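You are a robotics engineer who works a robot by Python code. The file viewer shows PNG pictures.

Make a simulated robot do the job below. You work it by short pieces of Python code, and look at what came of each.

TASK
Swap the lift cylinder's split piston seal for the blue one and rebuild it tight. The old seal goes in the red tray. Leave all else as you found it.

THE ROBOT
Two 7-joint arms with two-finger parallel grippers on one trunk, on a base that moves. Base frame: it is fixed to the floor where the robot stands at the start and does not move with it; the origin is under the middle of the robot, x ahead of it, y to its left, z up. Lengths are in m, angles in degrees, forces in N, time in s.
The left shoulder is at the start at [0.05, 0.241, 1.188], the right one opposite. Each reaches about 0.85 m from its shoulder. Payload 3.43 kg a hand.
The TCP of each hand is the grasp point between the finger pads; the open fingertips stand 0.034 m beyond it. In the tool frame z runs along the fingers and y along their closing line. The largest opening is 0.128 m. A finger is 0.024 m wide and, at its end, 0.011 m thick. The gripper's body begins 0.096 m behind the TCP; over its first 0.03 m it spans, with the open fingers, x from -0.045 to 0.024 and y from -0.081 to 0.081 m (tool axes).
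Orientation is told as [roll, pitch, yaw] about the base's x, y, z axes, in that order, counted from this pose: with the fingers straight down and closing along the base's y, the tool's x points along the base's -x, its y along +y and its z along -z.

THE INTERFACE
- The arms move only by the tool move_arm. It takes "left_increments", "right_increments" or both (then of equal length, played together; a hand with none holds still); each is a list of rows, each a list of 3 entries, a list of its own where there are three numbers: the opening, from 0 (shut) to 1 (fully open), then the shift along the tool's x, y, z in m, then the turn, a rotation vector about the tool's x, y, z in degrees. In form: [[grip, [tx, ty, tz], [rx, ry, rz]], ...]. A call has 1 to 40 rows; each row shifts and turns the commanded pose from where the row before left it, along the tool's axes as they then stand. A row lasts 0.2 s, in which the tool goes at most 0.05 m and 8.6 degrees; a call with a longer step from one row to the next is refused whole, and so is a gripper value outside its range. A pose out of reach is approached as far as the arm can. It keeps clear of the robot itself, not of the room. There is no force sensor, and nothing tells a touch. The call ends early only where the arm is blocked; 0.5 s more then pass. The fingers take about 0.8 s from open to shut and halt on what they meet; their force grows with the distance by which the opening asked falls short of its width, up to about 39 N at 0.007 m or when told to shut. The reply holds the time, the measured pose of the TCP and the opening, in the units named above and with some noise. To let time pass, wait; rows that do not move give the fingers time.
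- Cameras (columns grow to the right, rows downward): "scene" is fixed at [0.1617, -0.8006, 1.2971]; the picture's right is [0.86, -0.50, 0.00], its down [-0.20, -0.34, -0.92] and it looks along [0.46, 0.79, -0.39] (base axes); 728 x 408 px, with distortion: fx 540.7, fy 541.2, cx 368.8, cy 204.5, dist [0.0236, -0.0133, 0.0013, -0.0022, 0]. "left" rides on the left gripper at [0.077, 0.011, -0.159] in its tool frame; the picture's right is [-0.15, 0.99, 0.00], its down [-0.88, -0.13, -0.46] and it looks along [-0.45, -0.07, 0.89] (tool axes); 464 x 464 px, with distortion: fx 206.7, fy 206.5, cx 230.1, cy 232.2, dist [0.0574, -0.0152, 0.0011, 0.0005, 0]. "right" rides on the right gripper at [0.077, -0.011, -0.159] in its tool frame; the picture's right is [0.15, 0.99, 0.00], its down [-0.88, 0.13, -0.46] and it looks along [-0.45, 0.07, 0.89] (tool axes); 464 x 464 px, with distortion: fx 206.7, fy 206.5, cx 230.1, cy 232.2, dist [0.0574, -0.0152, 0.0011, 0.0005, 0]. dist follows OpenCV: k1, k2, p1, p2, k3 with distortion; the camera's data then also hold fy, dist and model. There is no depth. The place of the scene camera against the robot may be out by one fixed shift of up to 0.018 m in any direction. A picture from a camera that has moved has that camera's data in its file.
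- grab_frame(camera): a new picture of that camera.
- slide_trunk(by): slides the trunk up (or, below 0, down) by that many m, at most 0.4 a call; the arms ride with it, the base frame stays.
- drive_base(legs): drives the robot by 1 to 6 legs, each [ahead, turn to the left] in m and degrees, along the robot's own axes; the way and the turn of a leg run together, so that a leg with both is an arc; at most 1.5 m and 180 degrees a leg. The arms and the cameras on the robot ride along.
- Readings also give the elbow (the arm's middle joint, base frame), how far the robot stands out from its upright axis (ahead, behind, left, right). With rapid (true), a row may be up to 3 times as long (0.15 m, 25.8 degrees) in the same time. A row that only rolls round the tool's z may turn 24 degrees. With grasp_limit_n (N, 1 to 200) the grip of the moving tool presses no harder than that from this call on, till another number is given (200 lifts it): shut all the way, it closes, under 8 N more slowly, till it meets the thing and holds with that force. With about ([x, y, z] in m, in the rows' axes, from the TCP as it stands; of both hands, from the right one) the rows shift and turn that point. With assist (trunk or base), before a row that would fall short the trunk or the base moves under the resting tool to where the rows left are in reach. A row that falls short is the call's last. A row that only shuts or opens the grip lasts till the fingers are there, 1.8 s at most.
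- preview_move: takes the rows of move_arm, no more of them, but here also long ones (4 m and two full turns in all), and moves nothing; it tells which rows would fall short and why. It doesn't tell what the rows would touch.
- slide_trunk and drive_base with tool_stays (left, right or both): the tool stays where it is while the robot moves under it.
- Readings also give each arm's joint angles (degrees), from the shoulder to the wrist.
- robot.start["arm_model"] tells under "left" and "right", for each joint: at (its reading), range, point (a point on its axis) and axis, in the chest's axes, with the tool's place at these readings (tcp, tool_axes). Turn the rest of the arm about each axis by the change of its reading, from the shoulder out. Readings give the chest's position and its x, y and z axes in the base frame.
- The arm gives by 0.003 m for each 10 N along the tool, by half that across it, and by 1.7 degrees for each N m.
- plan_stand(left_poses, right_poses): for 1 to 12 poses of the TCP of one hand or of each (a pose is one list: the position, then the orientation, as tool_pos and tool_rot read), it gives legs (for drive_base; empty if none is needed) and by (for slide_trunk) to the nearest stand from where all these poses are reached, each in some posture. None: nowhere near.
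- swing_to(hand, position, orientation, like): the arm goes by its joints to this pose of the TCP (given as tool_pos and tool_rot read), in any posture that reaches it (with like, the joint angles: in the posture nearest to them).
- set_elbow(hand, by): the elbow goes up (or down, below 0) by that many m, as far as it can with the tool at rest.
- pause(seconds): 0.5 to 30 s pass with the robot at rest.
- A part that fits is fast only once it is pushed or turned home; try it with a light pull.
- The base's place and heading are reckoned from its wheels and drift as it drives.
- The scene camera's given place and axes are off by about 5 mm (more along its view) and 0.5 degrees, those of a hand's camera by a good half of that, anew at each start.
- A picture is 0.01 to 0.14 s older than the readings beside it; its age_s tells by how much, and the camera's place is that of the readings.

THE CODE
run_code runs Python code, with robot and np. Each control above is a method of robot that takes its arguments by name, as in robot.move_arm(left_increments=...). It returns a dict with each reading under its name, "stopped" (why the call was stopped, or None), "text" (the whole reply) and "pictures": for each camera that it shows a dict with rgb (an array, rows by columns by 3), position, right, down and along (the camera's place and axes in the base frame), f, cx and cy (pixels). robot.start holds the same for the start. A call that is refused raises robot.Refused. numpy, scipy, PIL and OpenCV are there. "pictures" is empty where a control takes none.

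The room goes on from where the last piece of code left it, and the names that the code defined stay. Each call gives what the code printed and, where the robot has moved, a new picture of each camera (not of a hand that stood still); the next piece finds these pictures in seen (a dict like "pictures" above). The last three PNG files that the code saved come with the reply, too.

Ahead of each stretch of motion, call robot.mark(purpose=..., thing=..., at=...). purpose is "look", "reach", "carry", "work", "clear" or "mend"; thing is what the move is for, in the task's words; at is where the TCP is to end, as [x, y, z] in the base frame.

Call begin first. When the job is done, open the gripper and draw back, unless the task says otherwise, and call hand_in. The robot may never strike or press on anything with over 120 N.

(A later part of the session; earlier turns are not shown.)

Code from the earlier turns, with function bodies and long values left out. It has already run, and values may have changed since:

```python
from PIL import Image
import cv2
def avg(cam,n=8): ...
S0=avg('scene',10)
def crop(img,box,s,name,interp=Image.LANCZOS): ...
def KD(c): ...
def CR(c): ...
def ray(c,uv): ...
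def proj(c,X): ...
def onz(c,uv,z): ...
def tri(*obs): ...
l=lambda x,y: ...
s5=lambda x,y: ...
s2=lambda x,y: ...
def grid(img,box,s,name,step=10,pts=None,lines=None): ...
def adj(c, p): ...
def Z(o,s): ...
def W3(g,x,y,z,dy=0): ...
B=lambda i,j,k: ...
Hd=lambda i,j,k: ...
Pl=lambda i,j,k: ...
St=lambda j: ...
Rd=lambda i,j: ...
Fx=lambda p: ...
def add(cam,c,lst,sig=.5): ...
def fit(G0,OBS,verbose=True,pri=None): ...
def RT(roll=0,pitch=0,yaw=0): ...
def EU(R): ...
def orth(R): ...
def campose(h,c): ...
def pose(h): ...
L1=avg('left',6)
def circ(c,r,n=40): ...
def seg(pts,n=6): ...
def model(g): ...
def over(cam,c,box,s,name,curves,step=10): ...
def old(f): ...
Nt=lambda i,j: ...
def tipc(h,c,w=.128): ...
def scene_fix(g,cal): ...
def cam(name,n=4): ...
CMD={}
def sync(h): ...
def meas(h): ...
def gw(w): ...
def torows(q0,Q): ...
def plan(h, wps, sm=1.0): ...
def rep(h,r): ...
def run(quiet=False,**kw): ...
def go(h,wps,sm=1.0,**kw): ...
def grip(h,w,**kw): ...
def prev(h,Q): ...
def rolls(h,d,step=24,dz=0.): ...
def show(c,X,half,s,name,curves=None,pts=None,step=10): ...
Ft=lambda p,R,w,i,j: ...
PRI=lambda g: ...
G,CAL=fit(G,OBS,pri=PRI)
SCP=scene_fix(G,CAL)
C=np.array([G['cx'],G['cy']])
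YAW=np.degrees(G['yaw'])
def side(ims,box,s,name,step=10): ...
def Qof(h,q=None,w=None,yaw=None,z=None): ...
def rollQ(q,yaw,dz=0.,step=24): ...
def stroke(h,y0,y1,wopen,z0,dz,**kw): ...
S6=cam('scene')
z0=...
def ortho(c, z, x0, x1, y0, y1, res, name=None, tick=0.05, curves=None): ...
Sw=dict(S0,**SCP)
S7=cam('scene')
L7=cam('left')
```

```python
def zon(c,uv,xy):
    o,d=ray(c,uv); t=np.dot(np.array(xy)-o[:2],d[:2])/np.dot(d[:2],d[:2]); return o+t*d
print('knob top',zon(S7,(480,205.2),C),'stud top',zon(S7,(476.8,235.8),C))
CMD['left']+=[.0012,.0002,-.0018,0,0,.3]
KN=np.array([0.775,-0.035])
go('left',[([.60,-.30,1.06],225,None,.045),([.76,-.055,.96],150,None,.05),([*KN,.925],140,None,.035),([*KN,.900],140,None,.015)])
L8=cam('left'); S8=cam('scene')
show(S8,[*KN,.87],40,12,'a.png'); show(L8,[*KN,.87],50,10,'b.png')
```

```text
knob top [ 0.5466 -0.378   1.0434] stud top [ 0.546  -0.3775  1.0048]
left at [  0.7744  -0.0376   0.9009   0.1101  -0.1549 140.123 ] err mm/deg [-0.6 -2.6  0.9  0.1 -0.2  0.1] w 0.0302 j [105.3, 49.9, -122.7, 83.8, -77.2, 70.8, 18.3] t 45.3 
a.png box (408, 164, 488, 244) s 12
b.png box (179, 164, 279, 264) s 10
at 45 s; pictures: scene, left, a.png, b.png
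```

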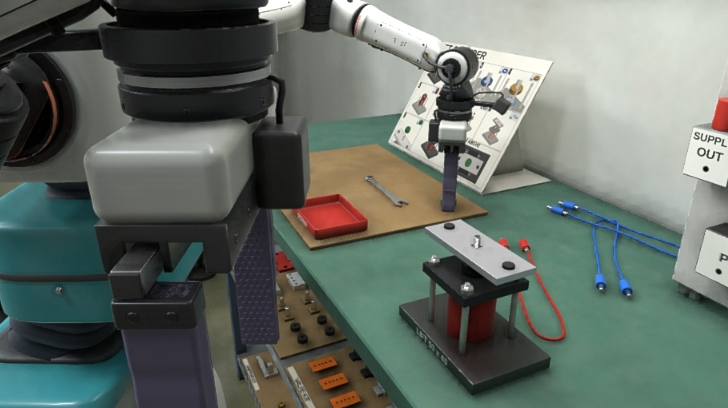

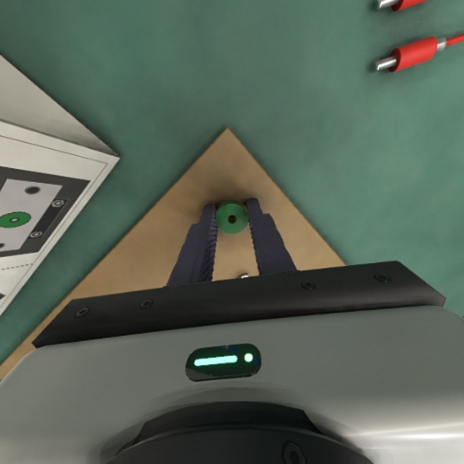

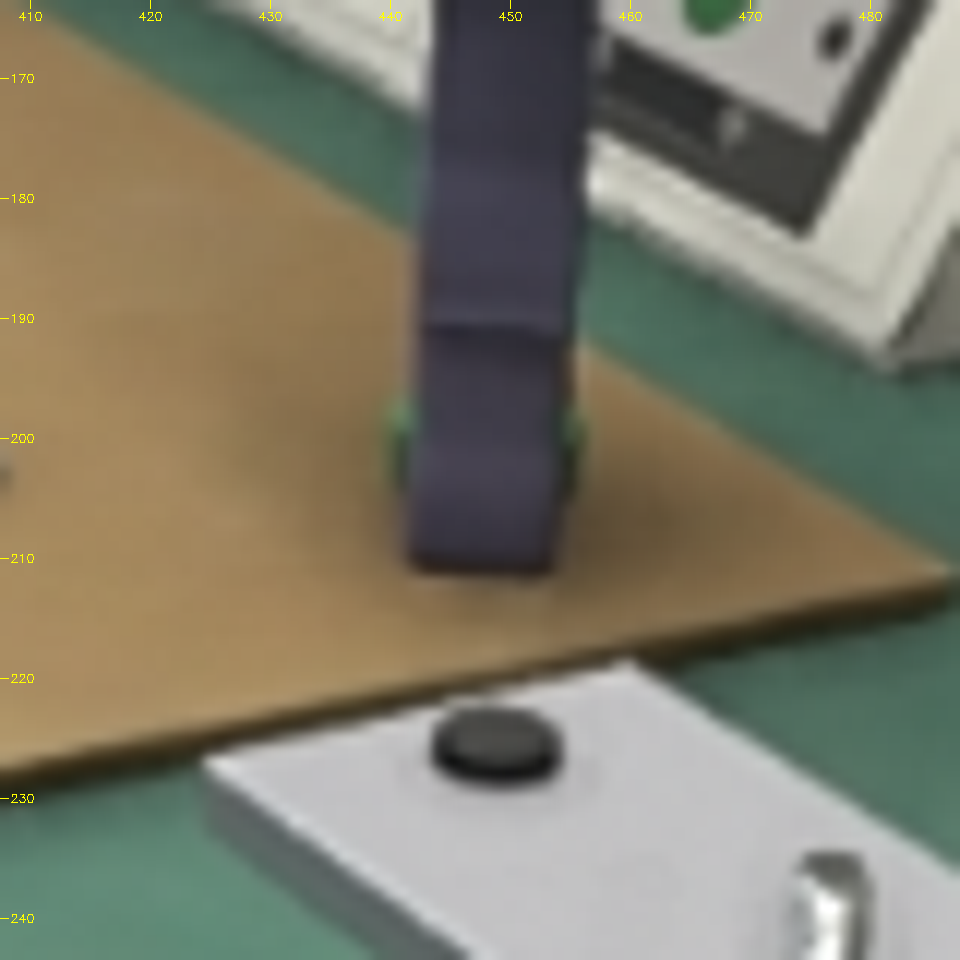

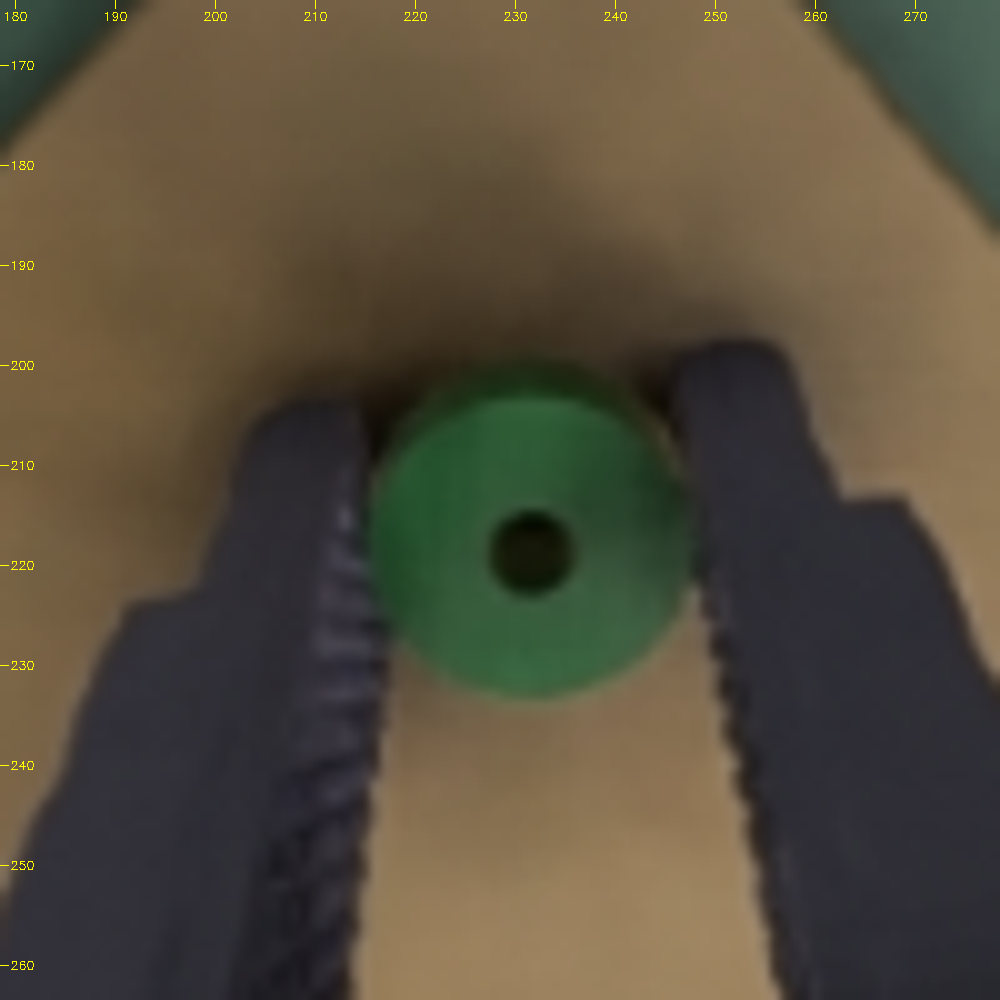

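```python
go('left',[([*KN,.897],140,None,.01)],sm=.3)
grip('left',.042)
robot.mark(purpose='reach',thing='top plate',at=[*C,1.0185])
go('left',[([*KN,.93],138,.046,.035),([.72,-.11,1.03],120,.06,.05),([.56,-.35,1.062],YAW+90,.072,.05),([*C,1.05],YAW+90,.072,.02)])
L9=cam('left'); S9=cam('scene')
show(L9,[*C,.99],90,6,'a.png',model(G)); show(S9,[*KN,.87],30,12,'b.png')
print('knob parked at',onz(S9,(447.5,201),.876))
```

```text
left at [  0.7744  -0.0375   0.9009   0.0667  -0.0615 140.1152] err mm/deg [-0.6 -2.5  3.9  0.1 -0.1  0.1] w 0.0302 j [105.3, 49.9, -122.7, 83.9, -77.3, 70.7, 18.4] t 45.7 
left at [  0.7754  -0.0354   0.9016  -0.1645   0.0461 139.5382] err mm/deg [ 0.4 -0.4  4.6 -0.2  0.  -0.5] w 0.0415 j [105.3, 50.1, -122.6, 83.7, -77.3, 70.8, 17.5] t 46.5 
left at [ 0.5452 -0.3765  1.0491  0.2211 -0.3009 85.2165] err mm/deg [-0.9  1.1 -0.9  0.2 -0.3 -0.3] w 0.0725 j [110.8, -3.7, -103.0, 64.4, -64.9, 86.9, -0.5] t 49.6 
a.png box (140, 112, 320, 292) s 6
b.png box (418, 174, 478, 234) s 12
knob parked at [ 0.7745 -0.0332  0.876 ]
at 50 s; pictures: scene, left, a.png, b.png
```

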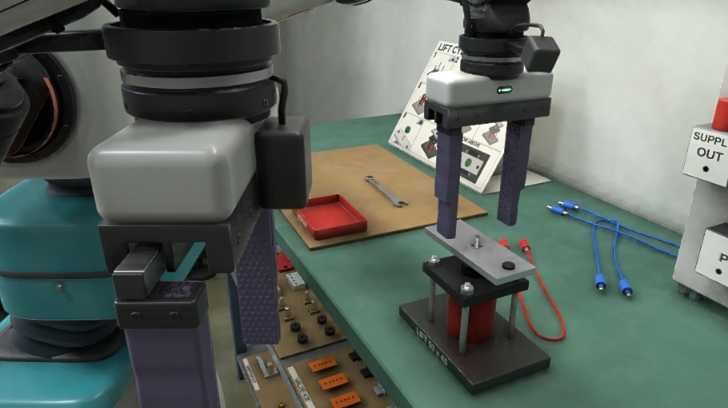

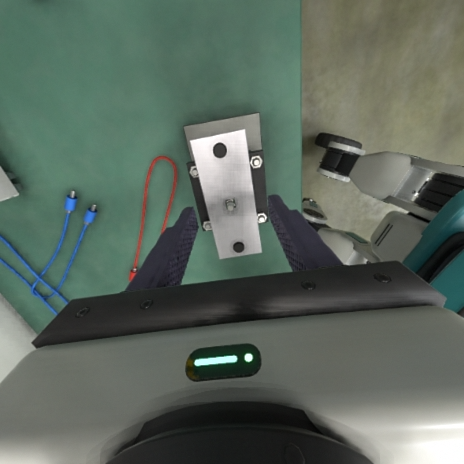

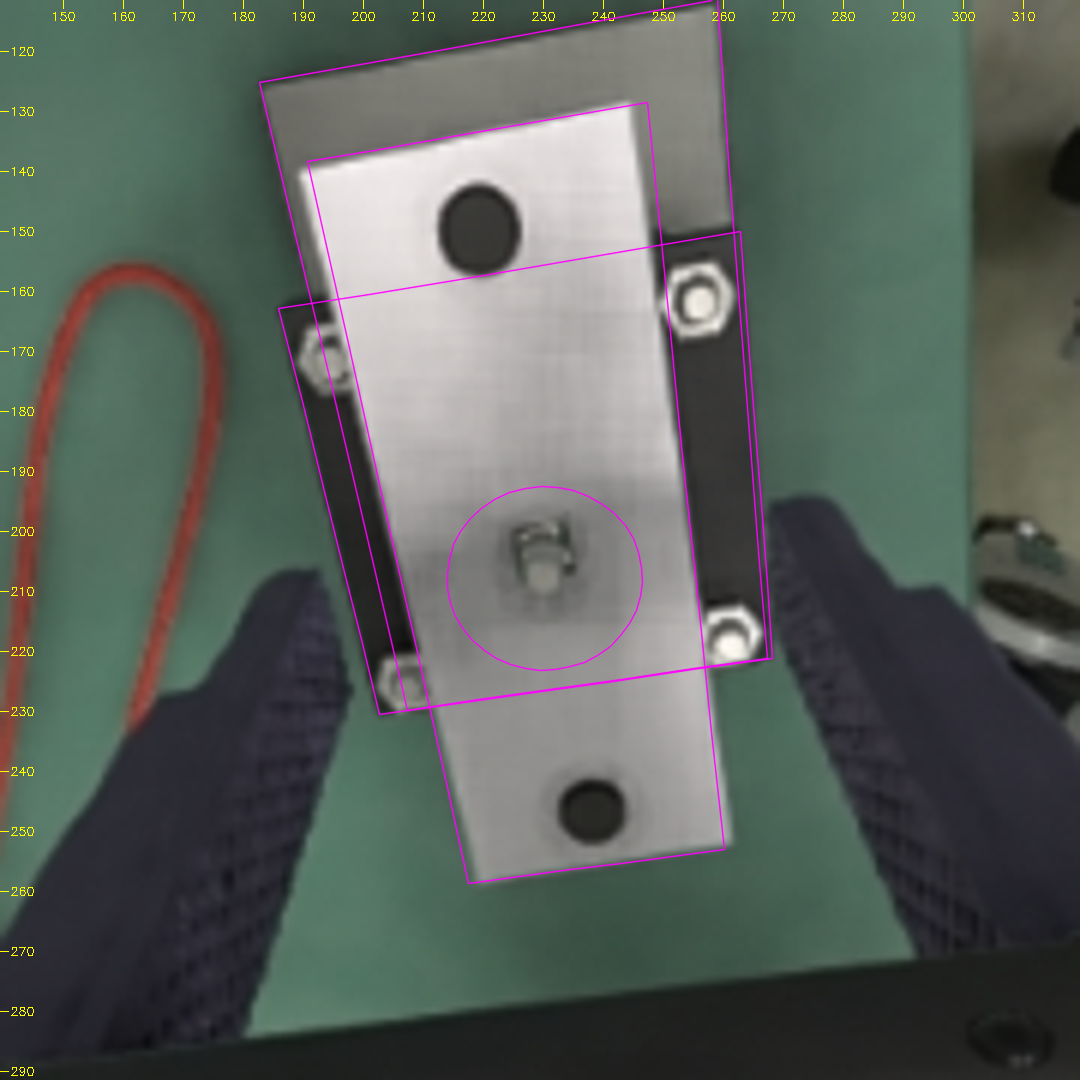

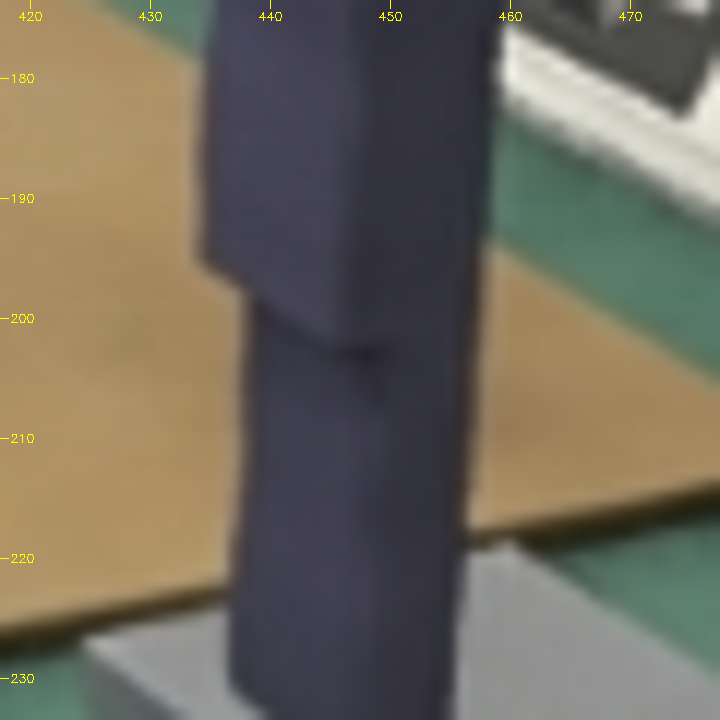

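```python
go('left',[([*C,1.0195],YAW+90+1,.066,.02)],sm=.7)
grip('left',0)
Lp0=cam('left'); Sp0=cam('scene'); print('grasp pose',meas('left')); PLG=meas('left')
robot.mark(purpose='carry',thing='top plate',at=[0.685,-0.16,0.896])
go('left',[([*C,1.032],None,None,.007)],sm=.5)
L9=cam('left'); S9=cam('scene')
side([Sp0,S9],(415,190,545,310),6,'a.png'); side([Lp0,L9],(180,125,290,285),6,'b.png')
```

```text
left at [ 0.5459 -0.3777  1.0197  0.2688 -0.1591 86.04  ] err mm/deg [-0.1 -0.1  0.2  0.3 -0.2 -0.5] w 0.0665 j [108.2, -3.6, -104.7, 65.8, -66.7, 83.8, 1.1] t 50.7 
left at [ 0.5461 -0.3777  1.0198  0.0294 -0.1315 86.3974] err mm/deg [ 0.  -0.1  0.3  0.  -0.1 -0.1] w 0.0537 j [108.3, -3.5, -104.7, 66.1, -66.8, 83.7, 1.6] t 52.0 
grasp pose [ 0.5461 -0.3777  1.0198  0.0294 -0.1315 86.3974]
left at [ 0.5444 -0.3779  1.0305  0.0868 -0.0604 86.3757] err mm/deg [-1.6 -0.3 -1.5  0.1 -0.1 -0.1] w 0.0537 j [109.2, -3.5, -104.0, 65.7, -66.2, 84.8, 1.5] t 52.9
at 53 s; pictures: scene, left, a.png, b.png
```

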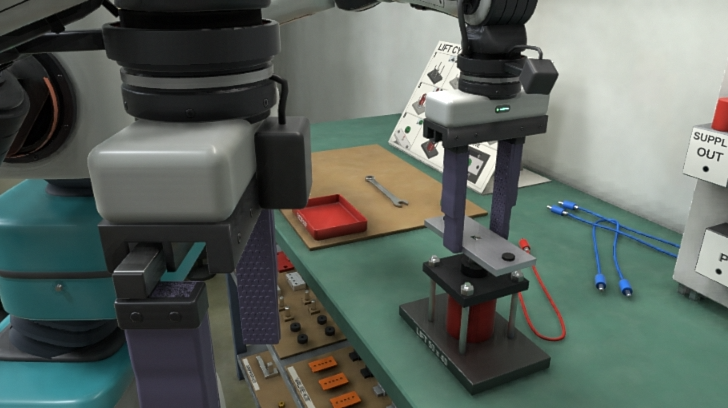

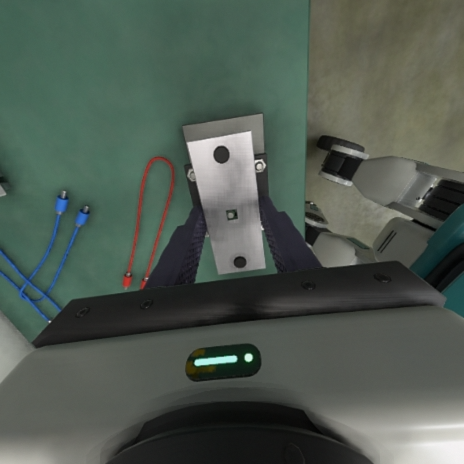

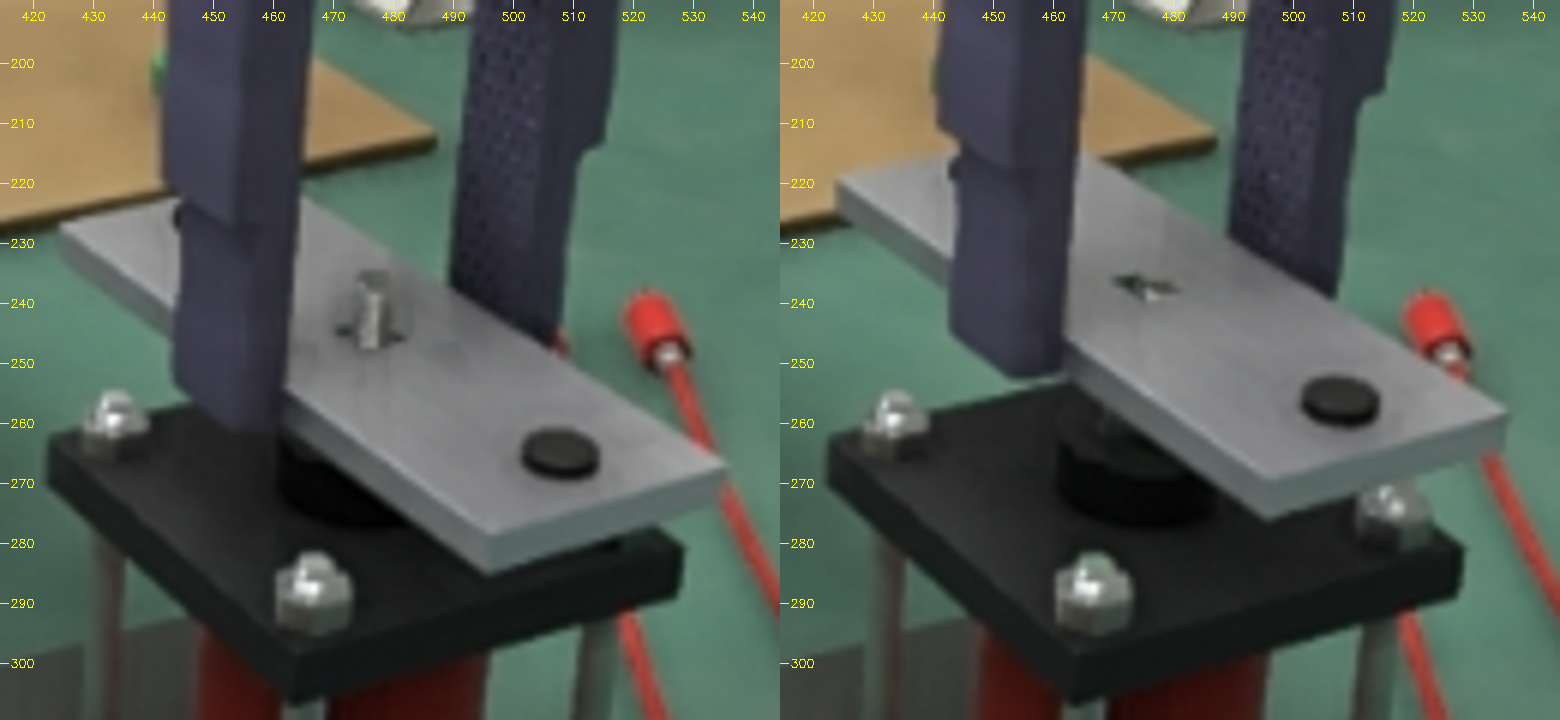

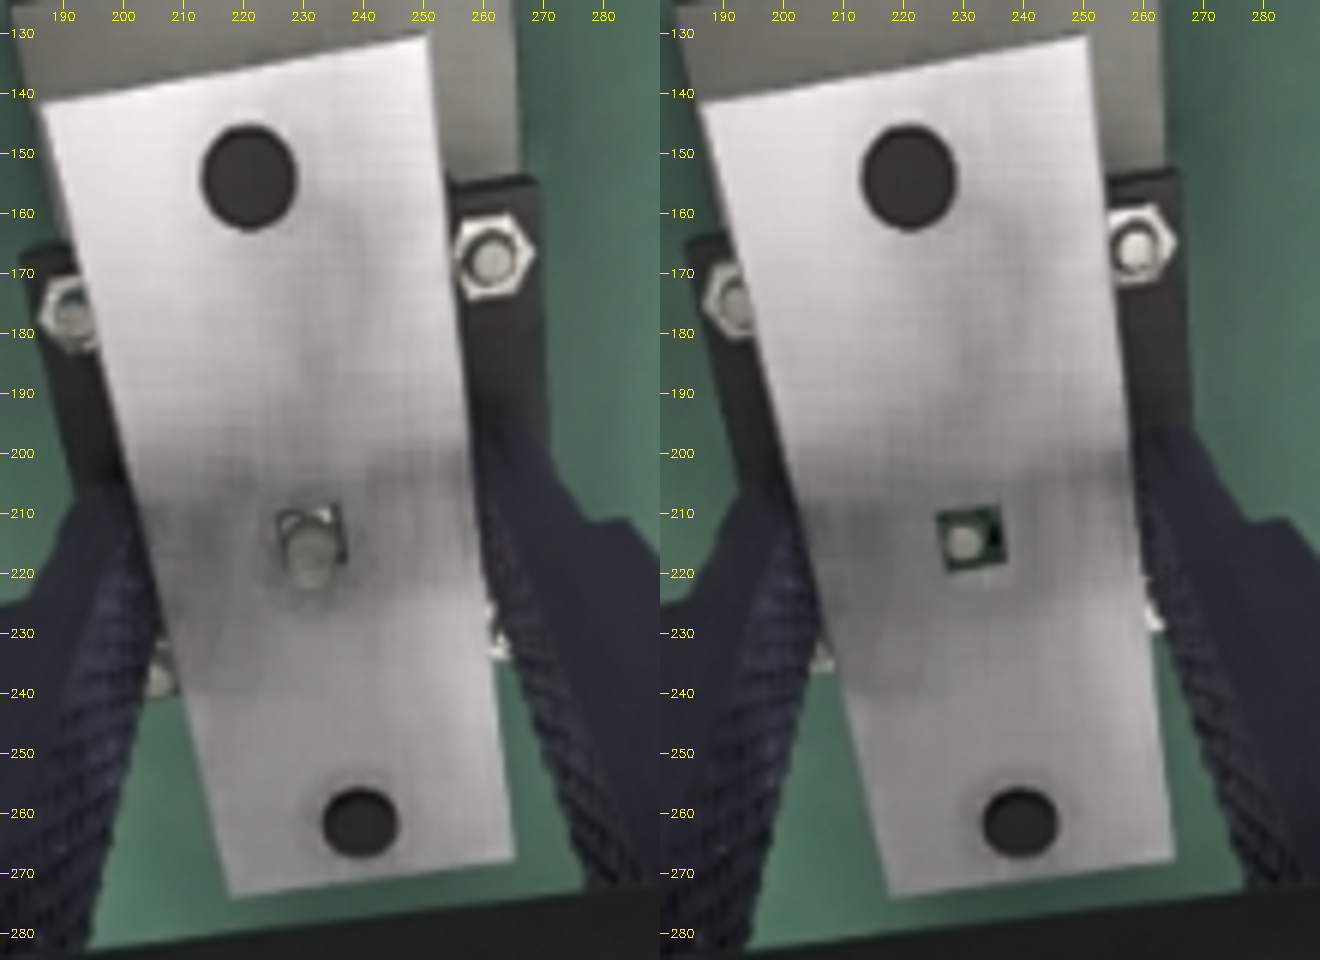

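```python
PL=np.array([0.69,-0.165])
go('left',[([*C,1.052],None,None,.012),([*C,1.062],None,None,.02),([.60,-.29,1.06],None,None,.045),([*PL,.96],None,None,.05),([*PL,.915],None,None,.03),([*PL,.8985],None,None,.01)])
L9=cam('left'); S9=cam('scene')
show(S9,[*PL,.87],70,8,'a.png')
```

```text
left at [ 0.6893 -0.1658  0.8972  0.2416 -0.0408 86.2962] err mm/deg [-0.7 -0.8 -1.3  0.2 -0.  -0.2] w 0.0537 j [100.5, 34.7, -115.6, 89.5, -80.5, 70.8, -13.1] t 55.9 
a.png box (384, 169, 524, 309) s 8
at 56 s; pictures: scene, left, a.png
```

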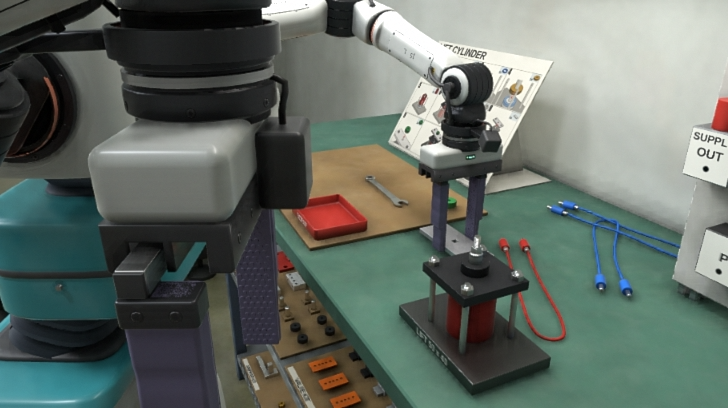

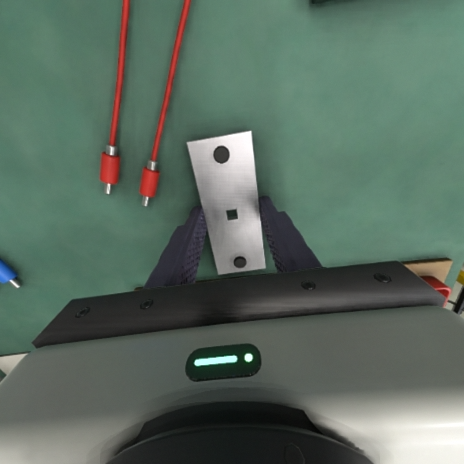

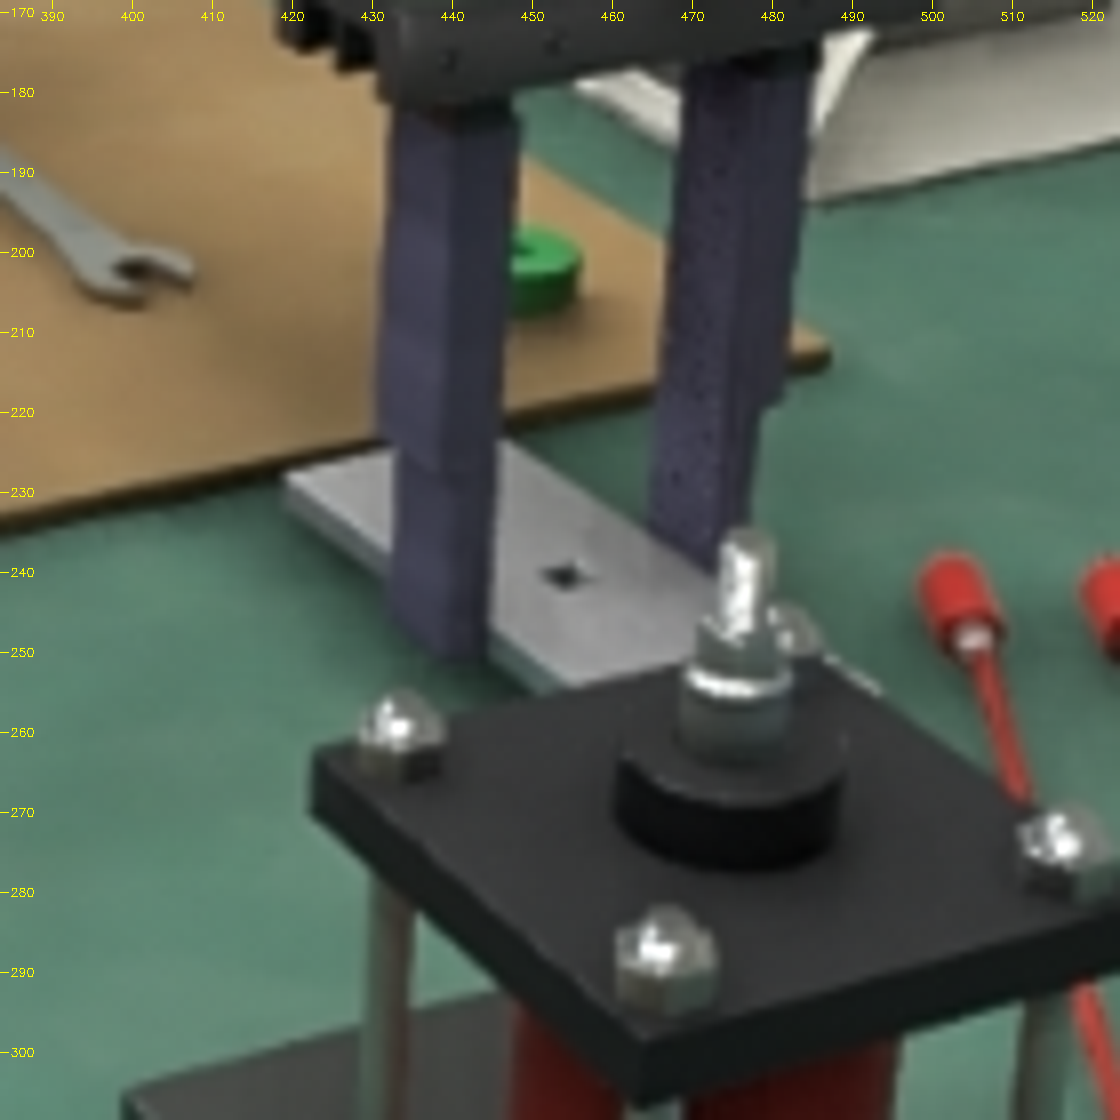

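```python
go('left',[([*PL,.8965],None,None,.01)],sm=.3)
PLP=meas('left'); Lp1=cam('left')
grip('left',.066)
NP={(i,j):W3(G,i*.035,j*.035,0)[:2] for i in(-1,1) for j in(-1,1)}; print(NP)
n=NP[(-1,1)]
robot.mark(purpose='reach',thing='tie-rod nut',at=[*n,.993])
go('left',[([*PL,.93],None,None,.03),([.63,-.22,1.03],55,.05,.05),([n[0],n[1]+.005,1.045],0,.045,.045)])
L10=cam('left'); S10=cam('scene')
ortho(L10,.9645,.485,.605,-.438,-.318,.00012,'a.png',tick=.01);
```

```text
left at [ 0.6886 -0.1647  0.8947  0.2945 -0.0415 86.2781] err mm/deg [-1.4  0.3 -1.8  0.3 -0.  -0.2] w 0.0537 j [100.3, 34.7, -115.7, 89.5, -80.6, 70.6, -13.1] t 56.4 
left at [ 0.6901 -0.165   0.8956  0.1528  0.0107 86.3664] err mm/deg [ 0.1  0.  -0.9  0.2  0.  -0.1] w 0.0656 j [100.3, 34.7, -115.7, 89.6, -80.7, 70.6, -13.0] t 57.2 
{(-1, -1): array([ 0.5084, -0.4097]), (-1, 1): array([ 0.5139, -0.3399]), (1, -1): array([ 0.5782, -0.4152]), (1, 1): array([ 0.5837, -0.3454])}
left at [ 0.5141 -0.3341  1.0425  0.228   0.2756 -0.1333] err mm/deg [ 0.2  0.8 -2.5  0.2  0.3 -0.1] w 0.0459 j [108.3, 4.4, -96.2, 81.9, -70.9, 88.2, -74.5] t 60.2
at 60 s; pictures: scene, left, a.png
```

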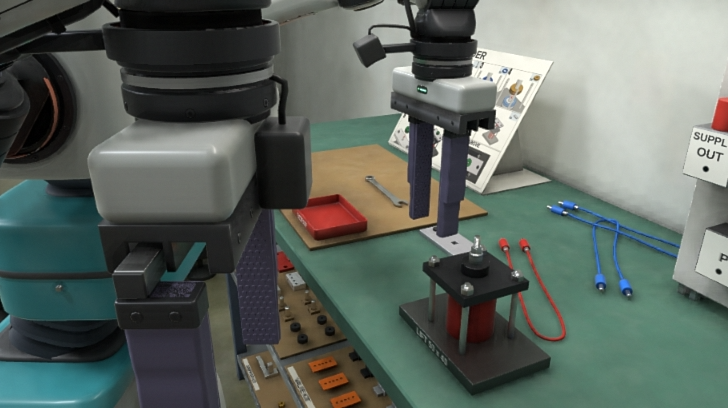

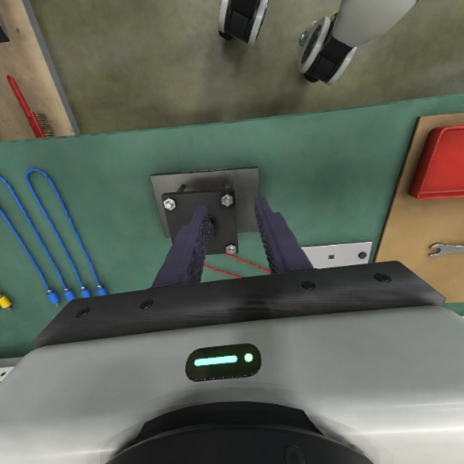

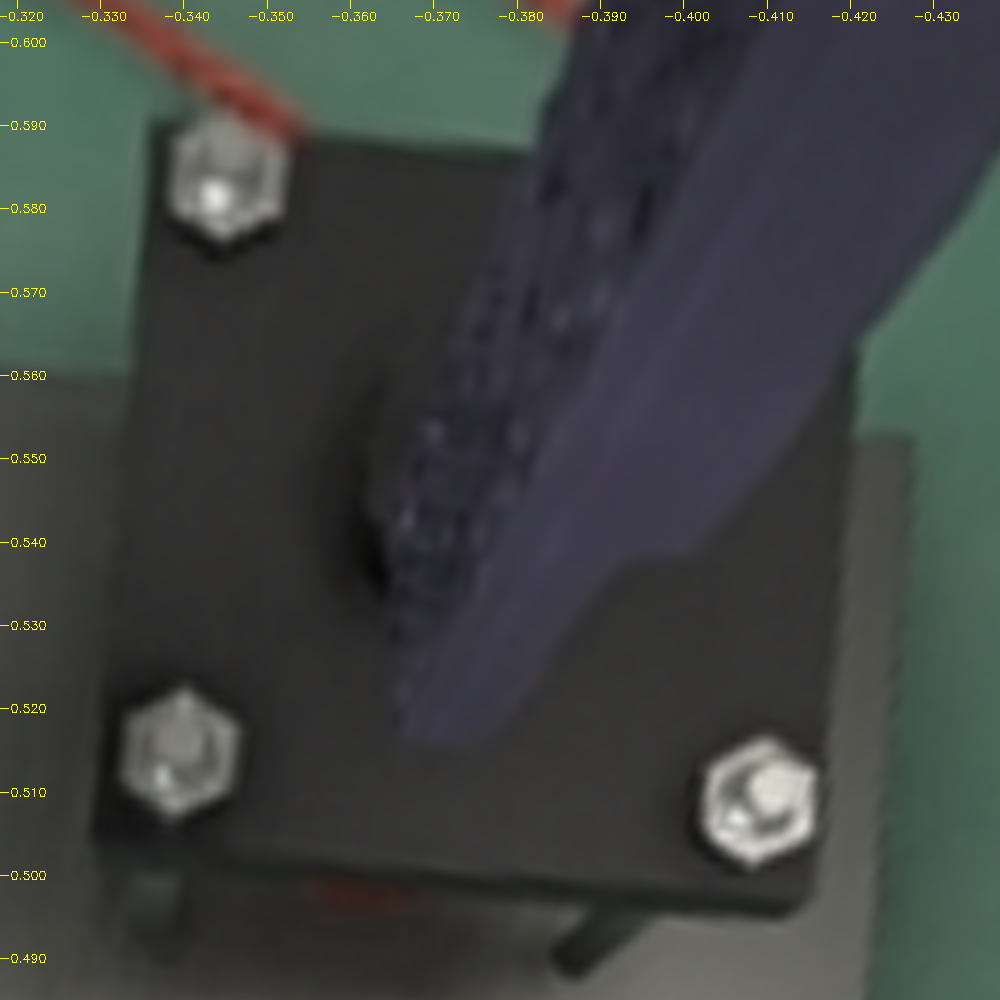

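```python
n=NP[(-1,1)]+[.0003,.0002]
go('left',[([*n,1.02],YAW-40,.026,.02),([*n,.9935],YAW-60,.022,.015)])
grip('left',0)
La=cam('left')
robot.mark(purpose='work',thing='tie-rod nut',at=[*n,.9935])
run(left=rolls('left',20,7))
Lb=cam('left'); Sb=cam('scene')
side([La,Lb],(200,180,262,242),12,'a.png'); show(Sb,[*C,.93],100,5,'b.png',model(G)[:2])
```

```text
left at [  0.5142  -0.3402   0.993   -0.162   -0.0787 -64.7646] err mm/deg [-0.  -0.5 -0.5 -0.2 -0.1 -0.3] w 0.0231 j [100.4, 4.3, -95.1, 83.2, -79.2, 86.9, -137.2] t 62.3 
left at [  0.5146  -0.34     0.9931  -0.1687  -0.1061 -64.7958] err mm/deg [ 0.4 -0.3 -0.4 -0.2 -0.1 -0.3] w 0.0121 j [100.4, 4.3, -95.1, 83.2, -79.2, 86.9, -137.2] t 63.0 
left at [  0.5144  -0.3394   0.9938  -0.2373   0.1614 -44.5942] err mm/deg [ 0.2  0.4  0.3 -0.2  0.2 -0.1] w 0.0121 j [101.8, 4.1, -97.0, 83.0, -77.2, 85.4, -117.6] t 64.0 
b.png box (372, 191, 572, 391) s 5
at 64 s; pictures: scene, left, a.png, b.png
```

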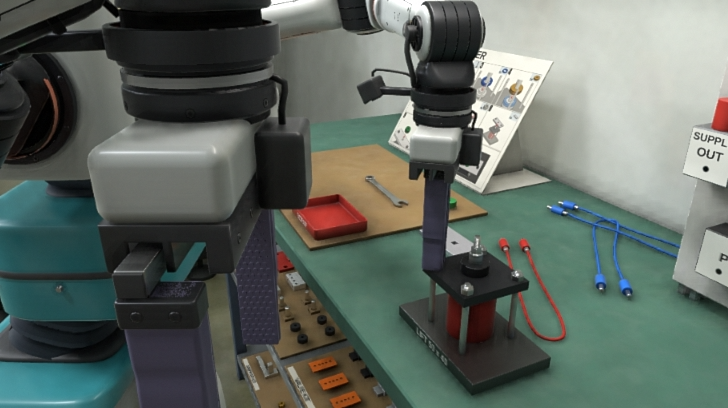

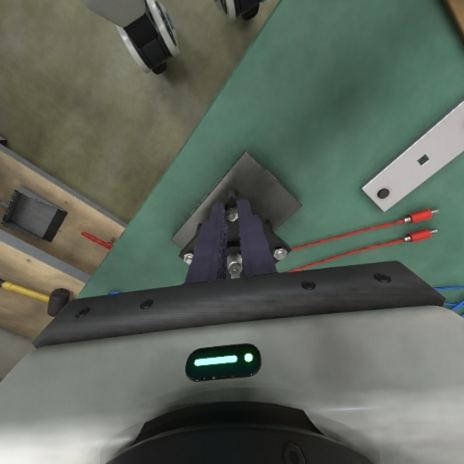

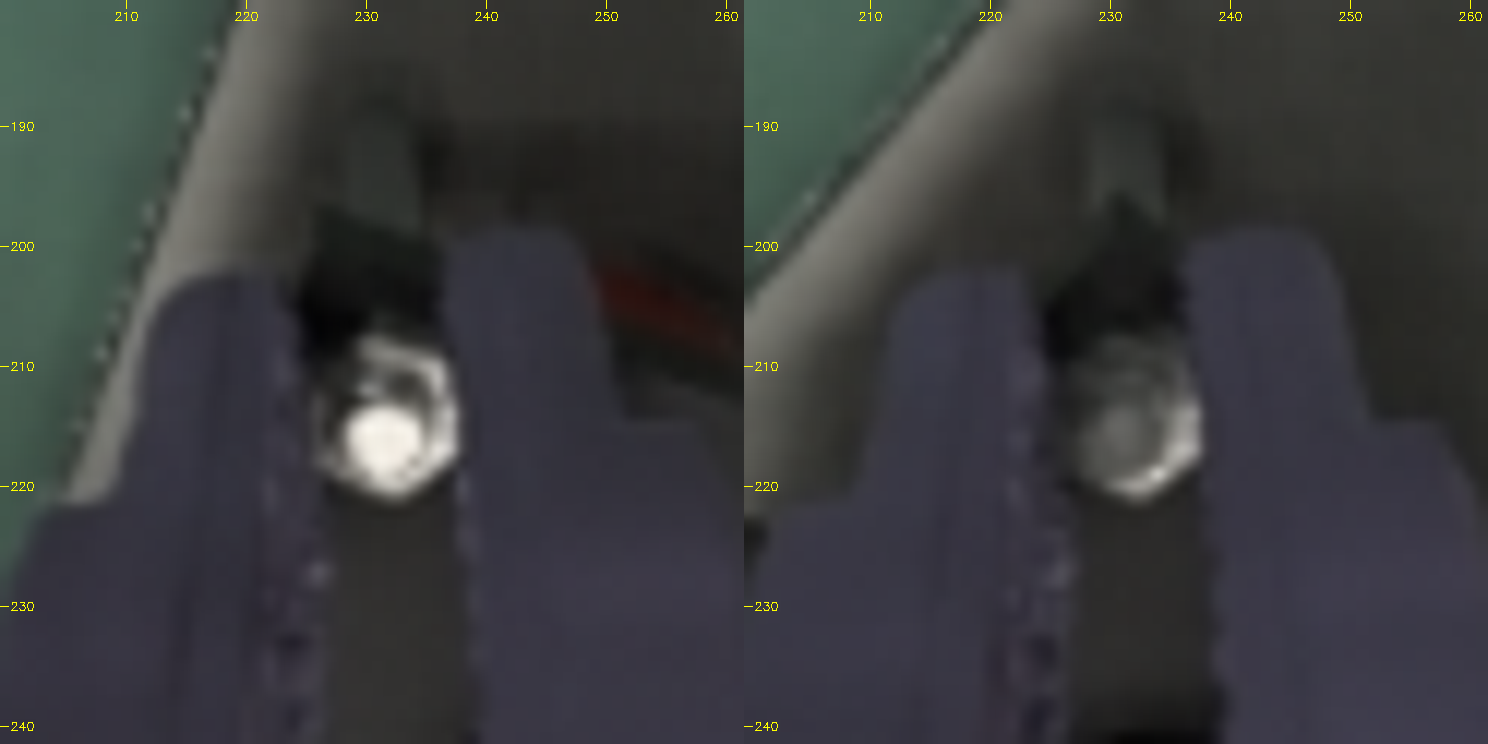

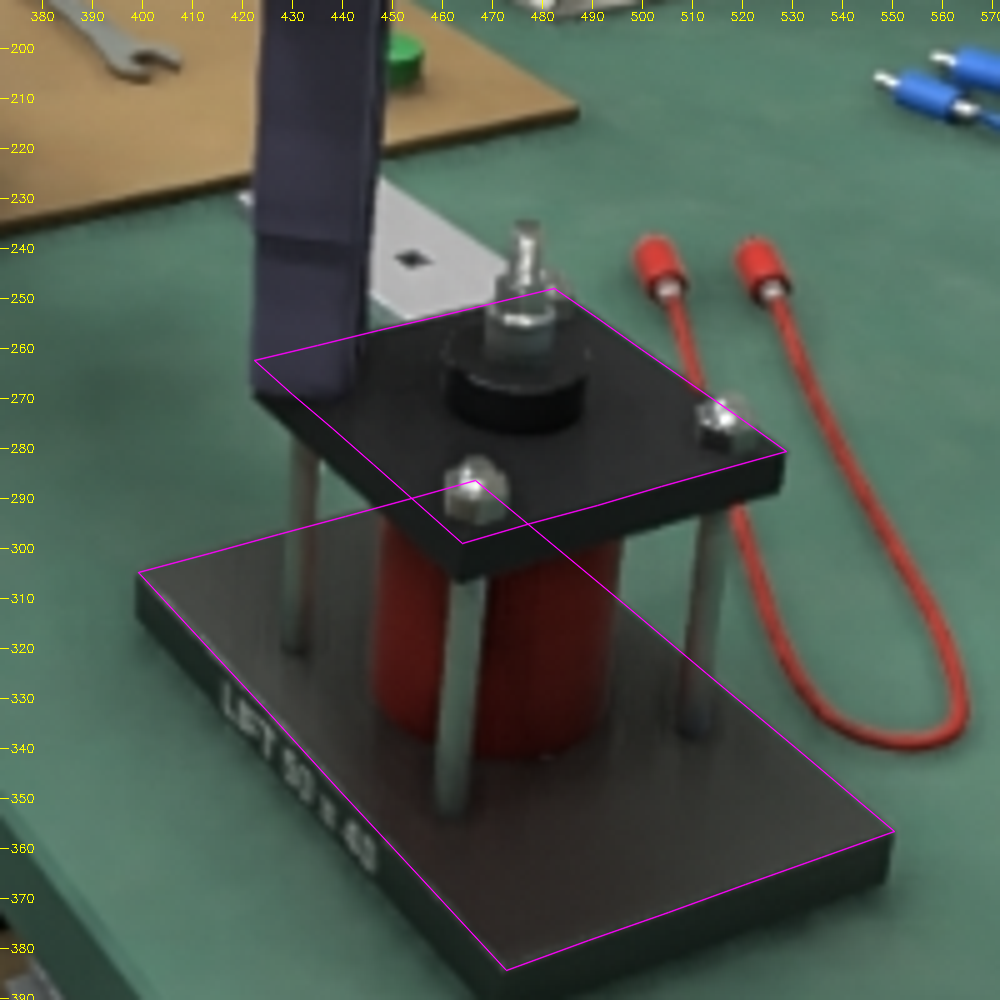

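```python
Y0,Y1=YAW-60,YAW+240
run(left=np.array(rollQ(Qof('left'),Y1,.003)))
def unscrew(z0,n,first=1,pitch=.00105,lift=.0035):
    for k in range(first,first+n):
        z=z0+k*pitch
        stroke('left',Y0,Y1,.021,z,lift)
        rise=meas('left')[2]-z; print('  stroke',k,'rise',round(rise*1e3,1))
        if rise>lift-.0013: return k
    return None
k=unscrew(.9935,2)
Sb=cam('scene'); Lb=cam('left')
show(Sb,[*n,.965],30,14,'a.png'); grid(Lb['rgb'],(200,180,262,242),12,'b.png');
```

```text
left at [  0.5151  -0.3405   0.9949  -0.0396  -0.3311 235.6064] err mm/deg [ 0.9 -0.7 -1.6 -0.  -0.3  0.1] w 0.0121 j [124.7, -4.5, -125.5, 83.3, -45.7, 63.4, 150.3] t 66.7 
left at [  0.5163  -0.3398   0.9965   0.0018  -0.3475 235.6048] err mm/deg [ 2.1 -0.  -1.6  0.  -0.3  0.1] w 0.0121 j [124.0, -3.9, -124.5, 83.5, -47.2, 63.9, 151.2] t 74.0 
  stroke 1 rise 1.9
left at [  0.5149  -0.3398   0.9978  -0.0334  -0.3397 235.467 ] err mm/deg [ 0.7 -0.  -1.3 -0.  -0.3 -0. ] w 0.0121 j [123.9, -3.8, -124.0, 83.3, -47.4, 64.5, 151.2] t 81.3 
  stroke 2 rise 2.2
a.png box (403, 228, 463, 288) s 14
at 81 s; pictures: scene, left, a.png, b.png
```

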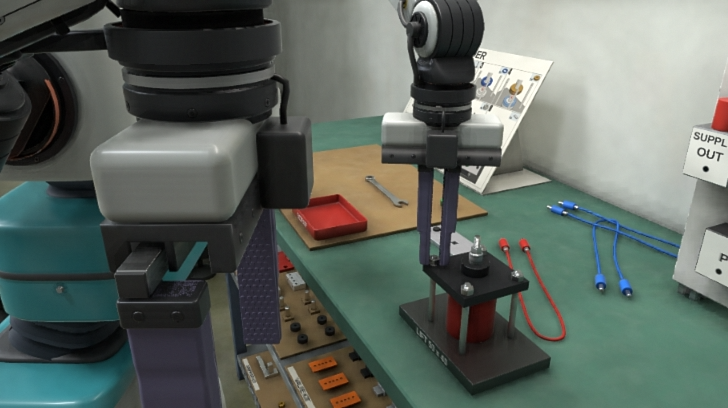

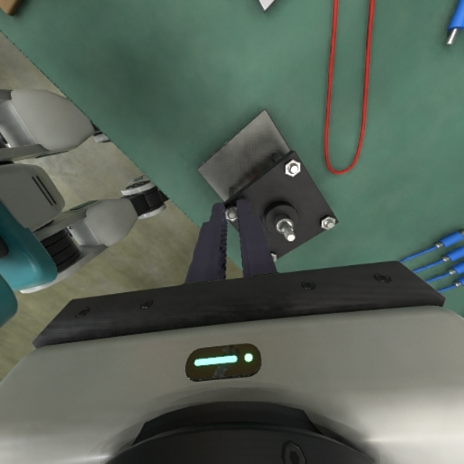

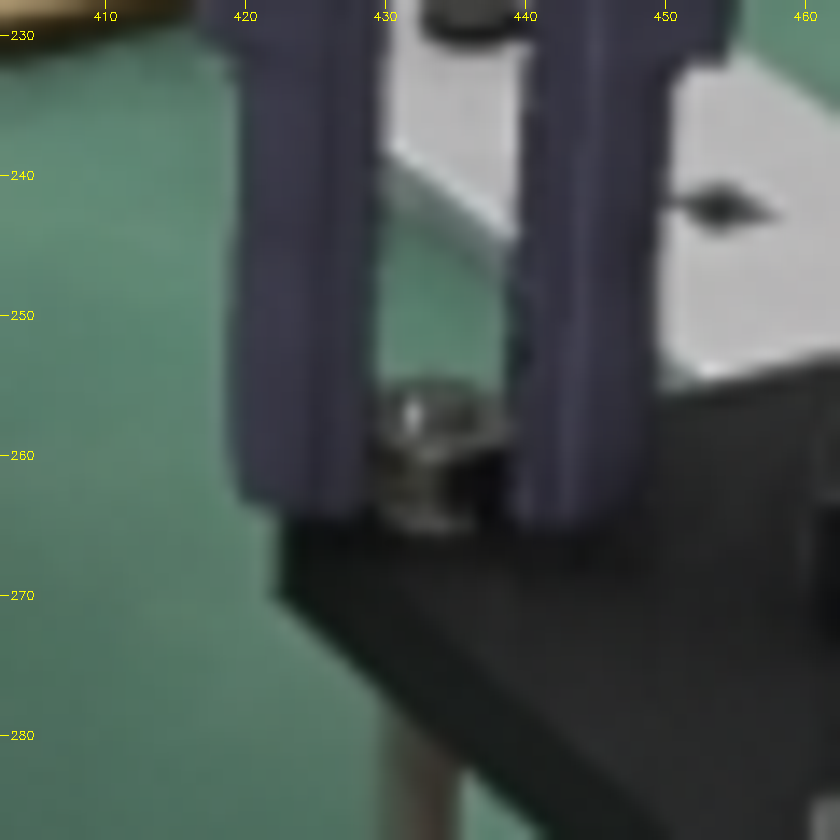

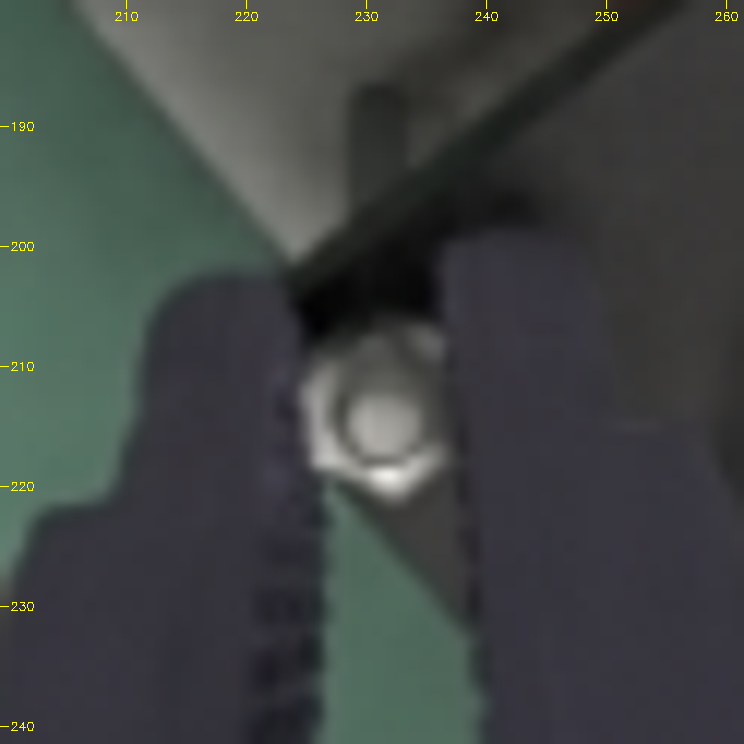

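```python
def unscrew(z0,n,first=1,pitch=.00104,lift=.005):
    for k in range(first,first+n):
        z=z0+k*pitch
        stroke('left',Y0,Y1,.021,z,lift)
        rise=meas('left')[2]-z; print('  stroke',k,'rise',round(rise*1e3,1))
        if rise>lift-.0014: return k
    return None
k=unscrew(.9925,1,3)
Sc=cam('scene'); Lc=cam('left')
side([Sb,Sc],(415,240,455,275),16,'a.png'); side([Lb,Lc],(212,195,250,235),16,'b.png');
```

```text
left at [  0.5144  -0.341    0.9963   0.0196  -0.488  235.4126] err mm/deg [ 0.2 -1.3 -4.4  0.  -0.5 -0.1] w 0.0121 j [122.8, -3.0, -122.8, 83.5, -49.3, 65.0, 152.1] t 88.6 
  stroke 3 rise 0.6
at 89 s; pictures: scene, a.png, b.png
```

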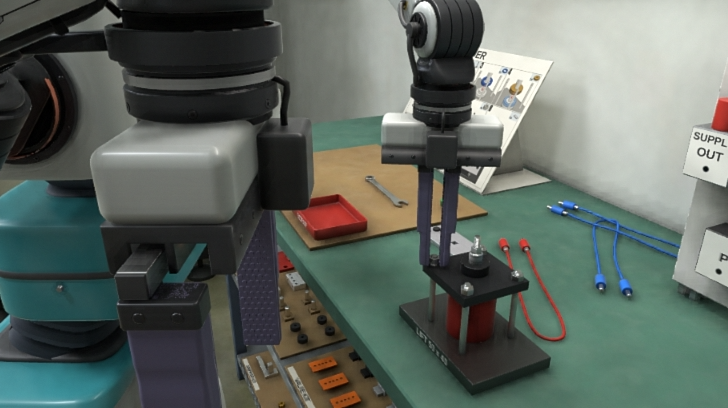

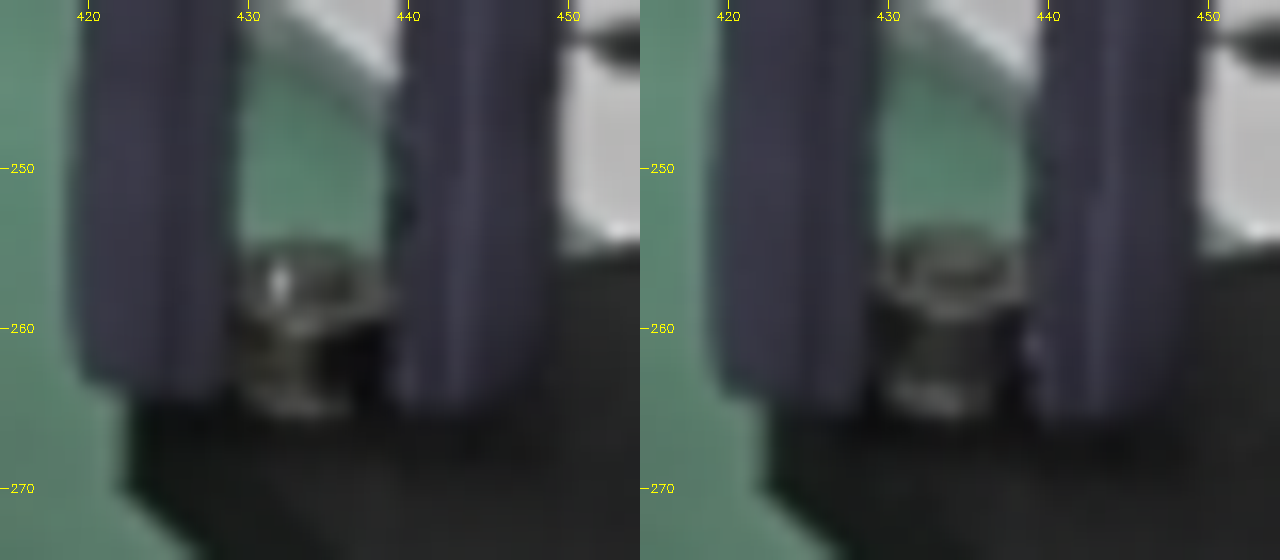

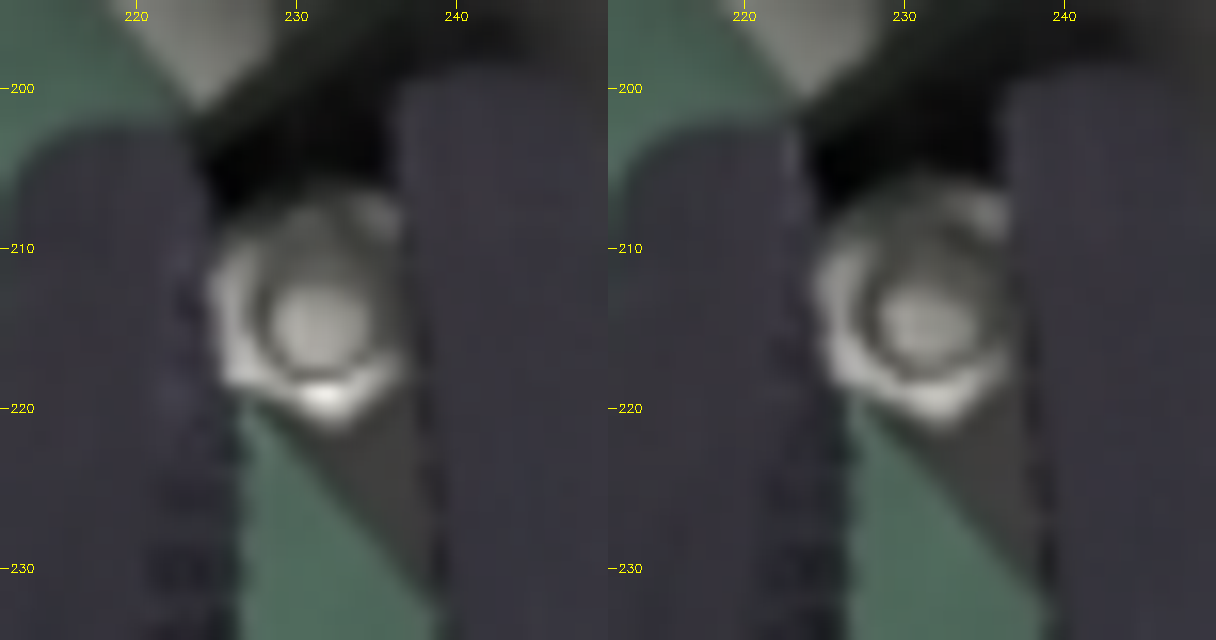

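```python
k=unscrew(.9925,1,4)
Sd=cam('scene'); Ld=cam('left')
side([Sc,Sd],(415,240,455,275),16,'a.png'); side([Lc,Ld],(212,195,250,235),16,'b.png');
```

```text
left at [  0.5143  -0.3404   1.0023  -0.1066  -0.3624 235.5261] err mm/deg [ 0.1 -0.6  0.7 -0.1 -0.4  0. ] w 0.0121 j [123.0, -2.8, -122.1, 83.0, -49.1, 66.3, 151.9] t 95.6 
  stroke 4 rise 5.7
at 96 s; pictures: scene, left, a.png, b.png
```

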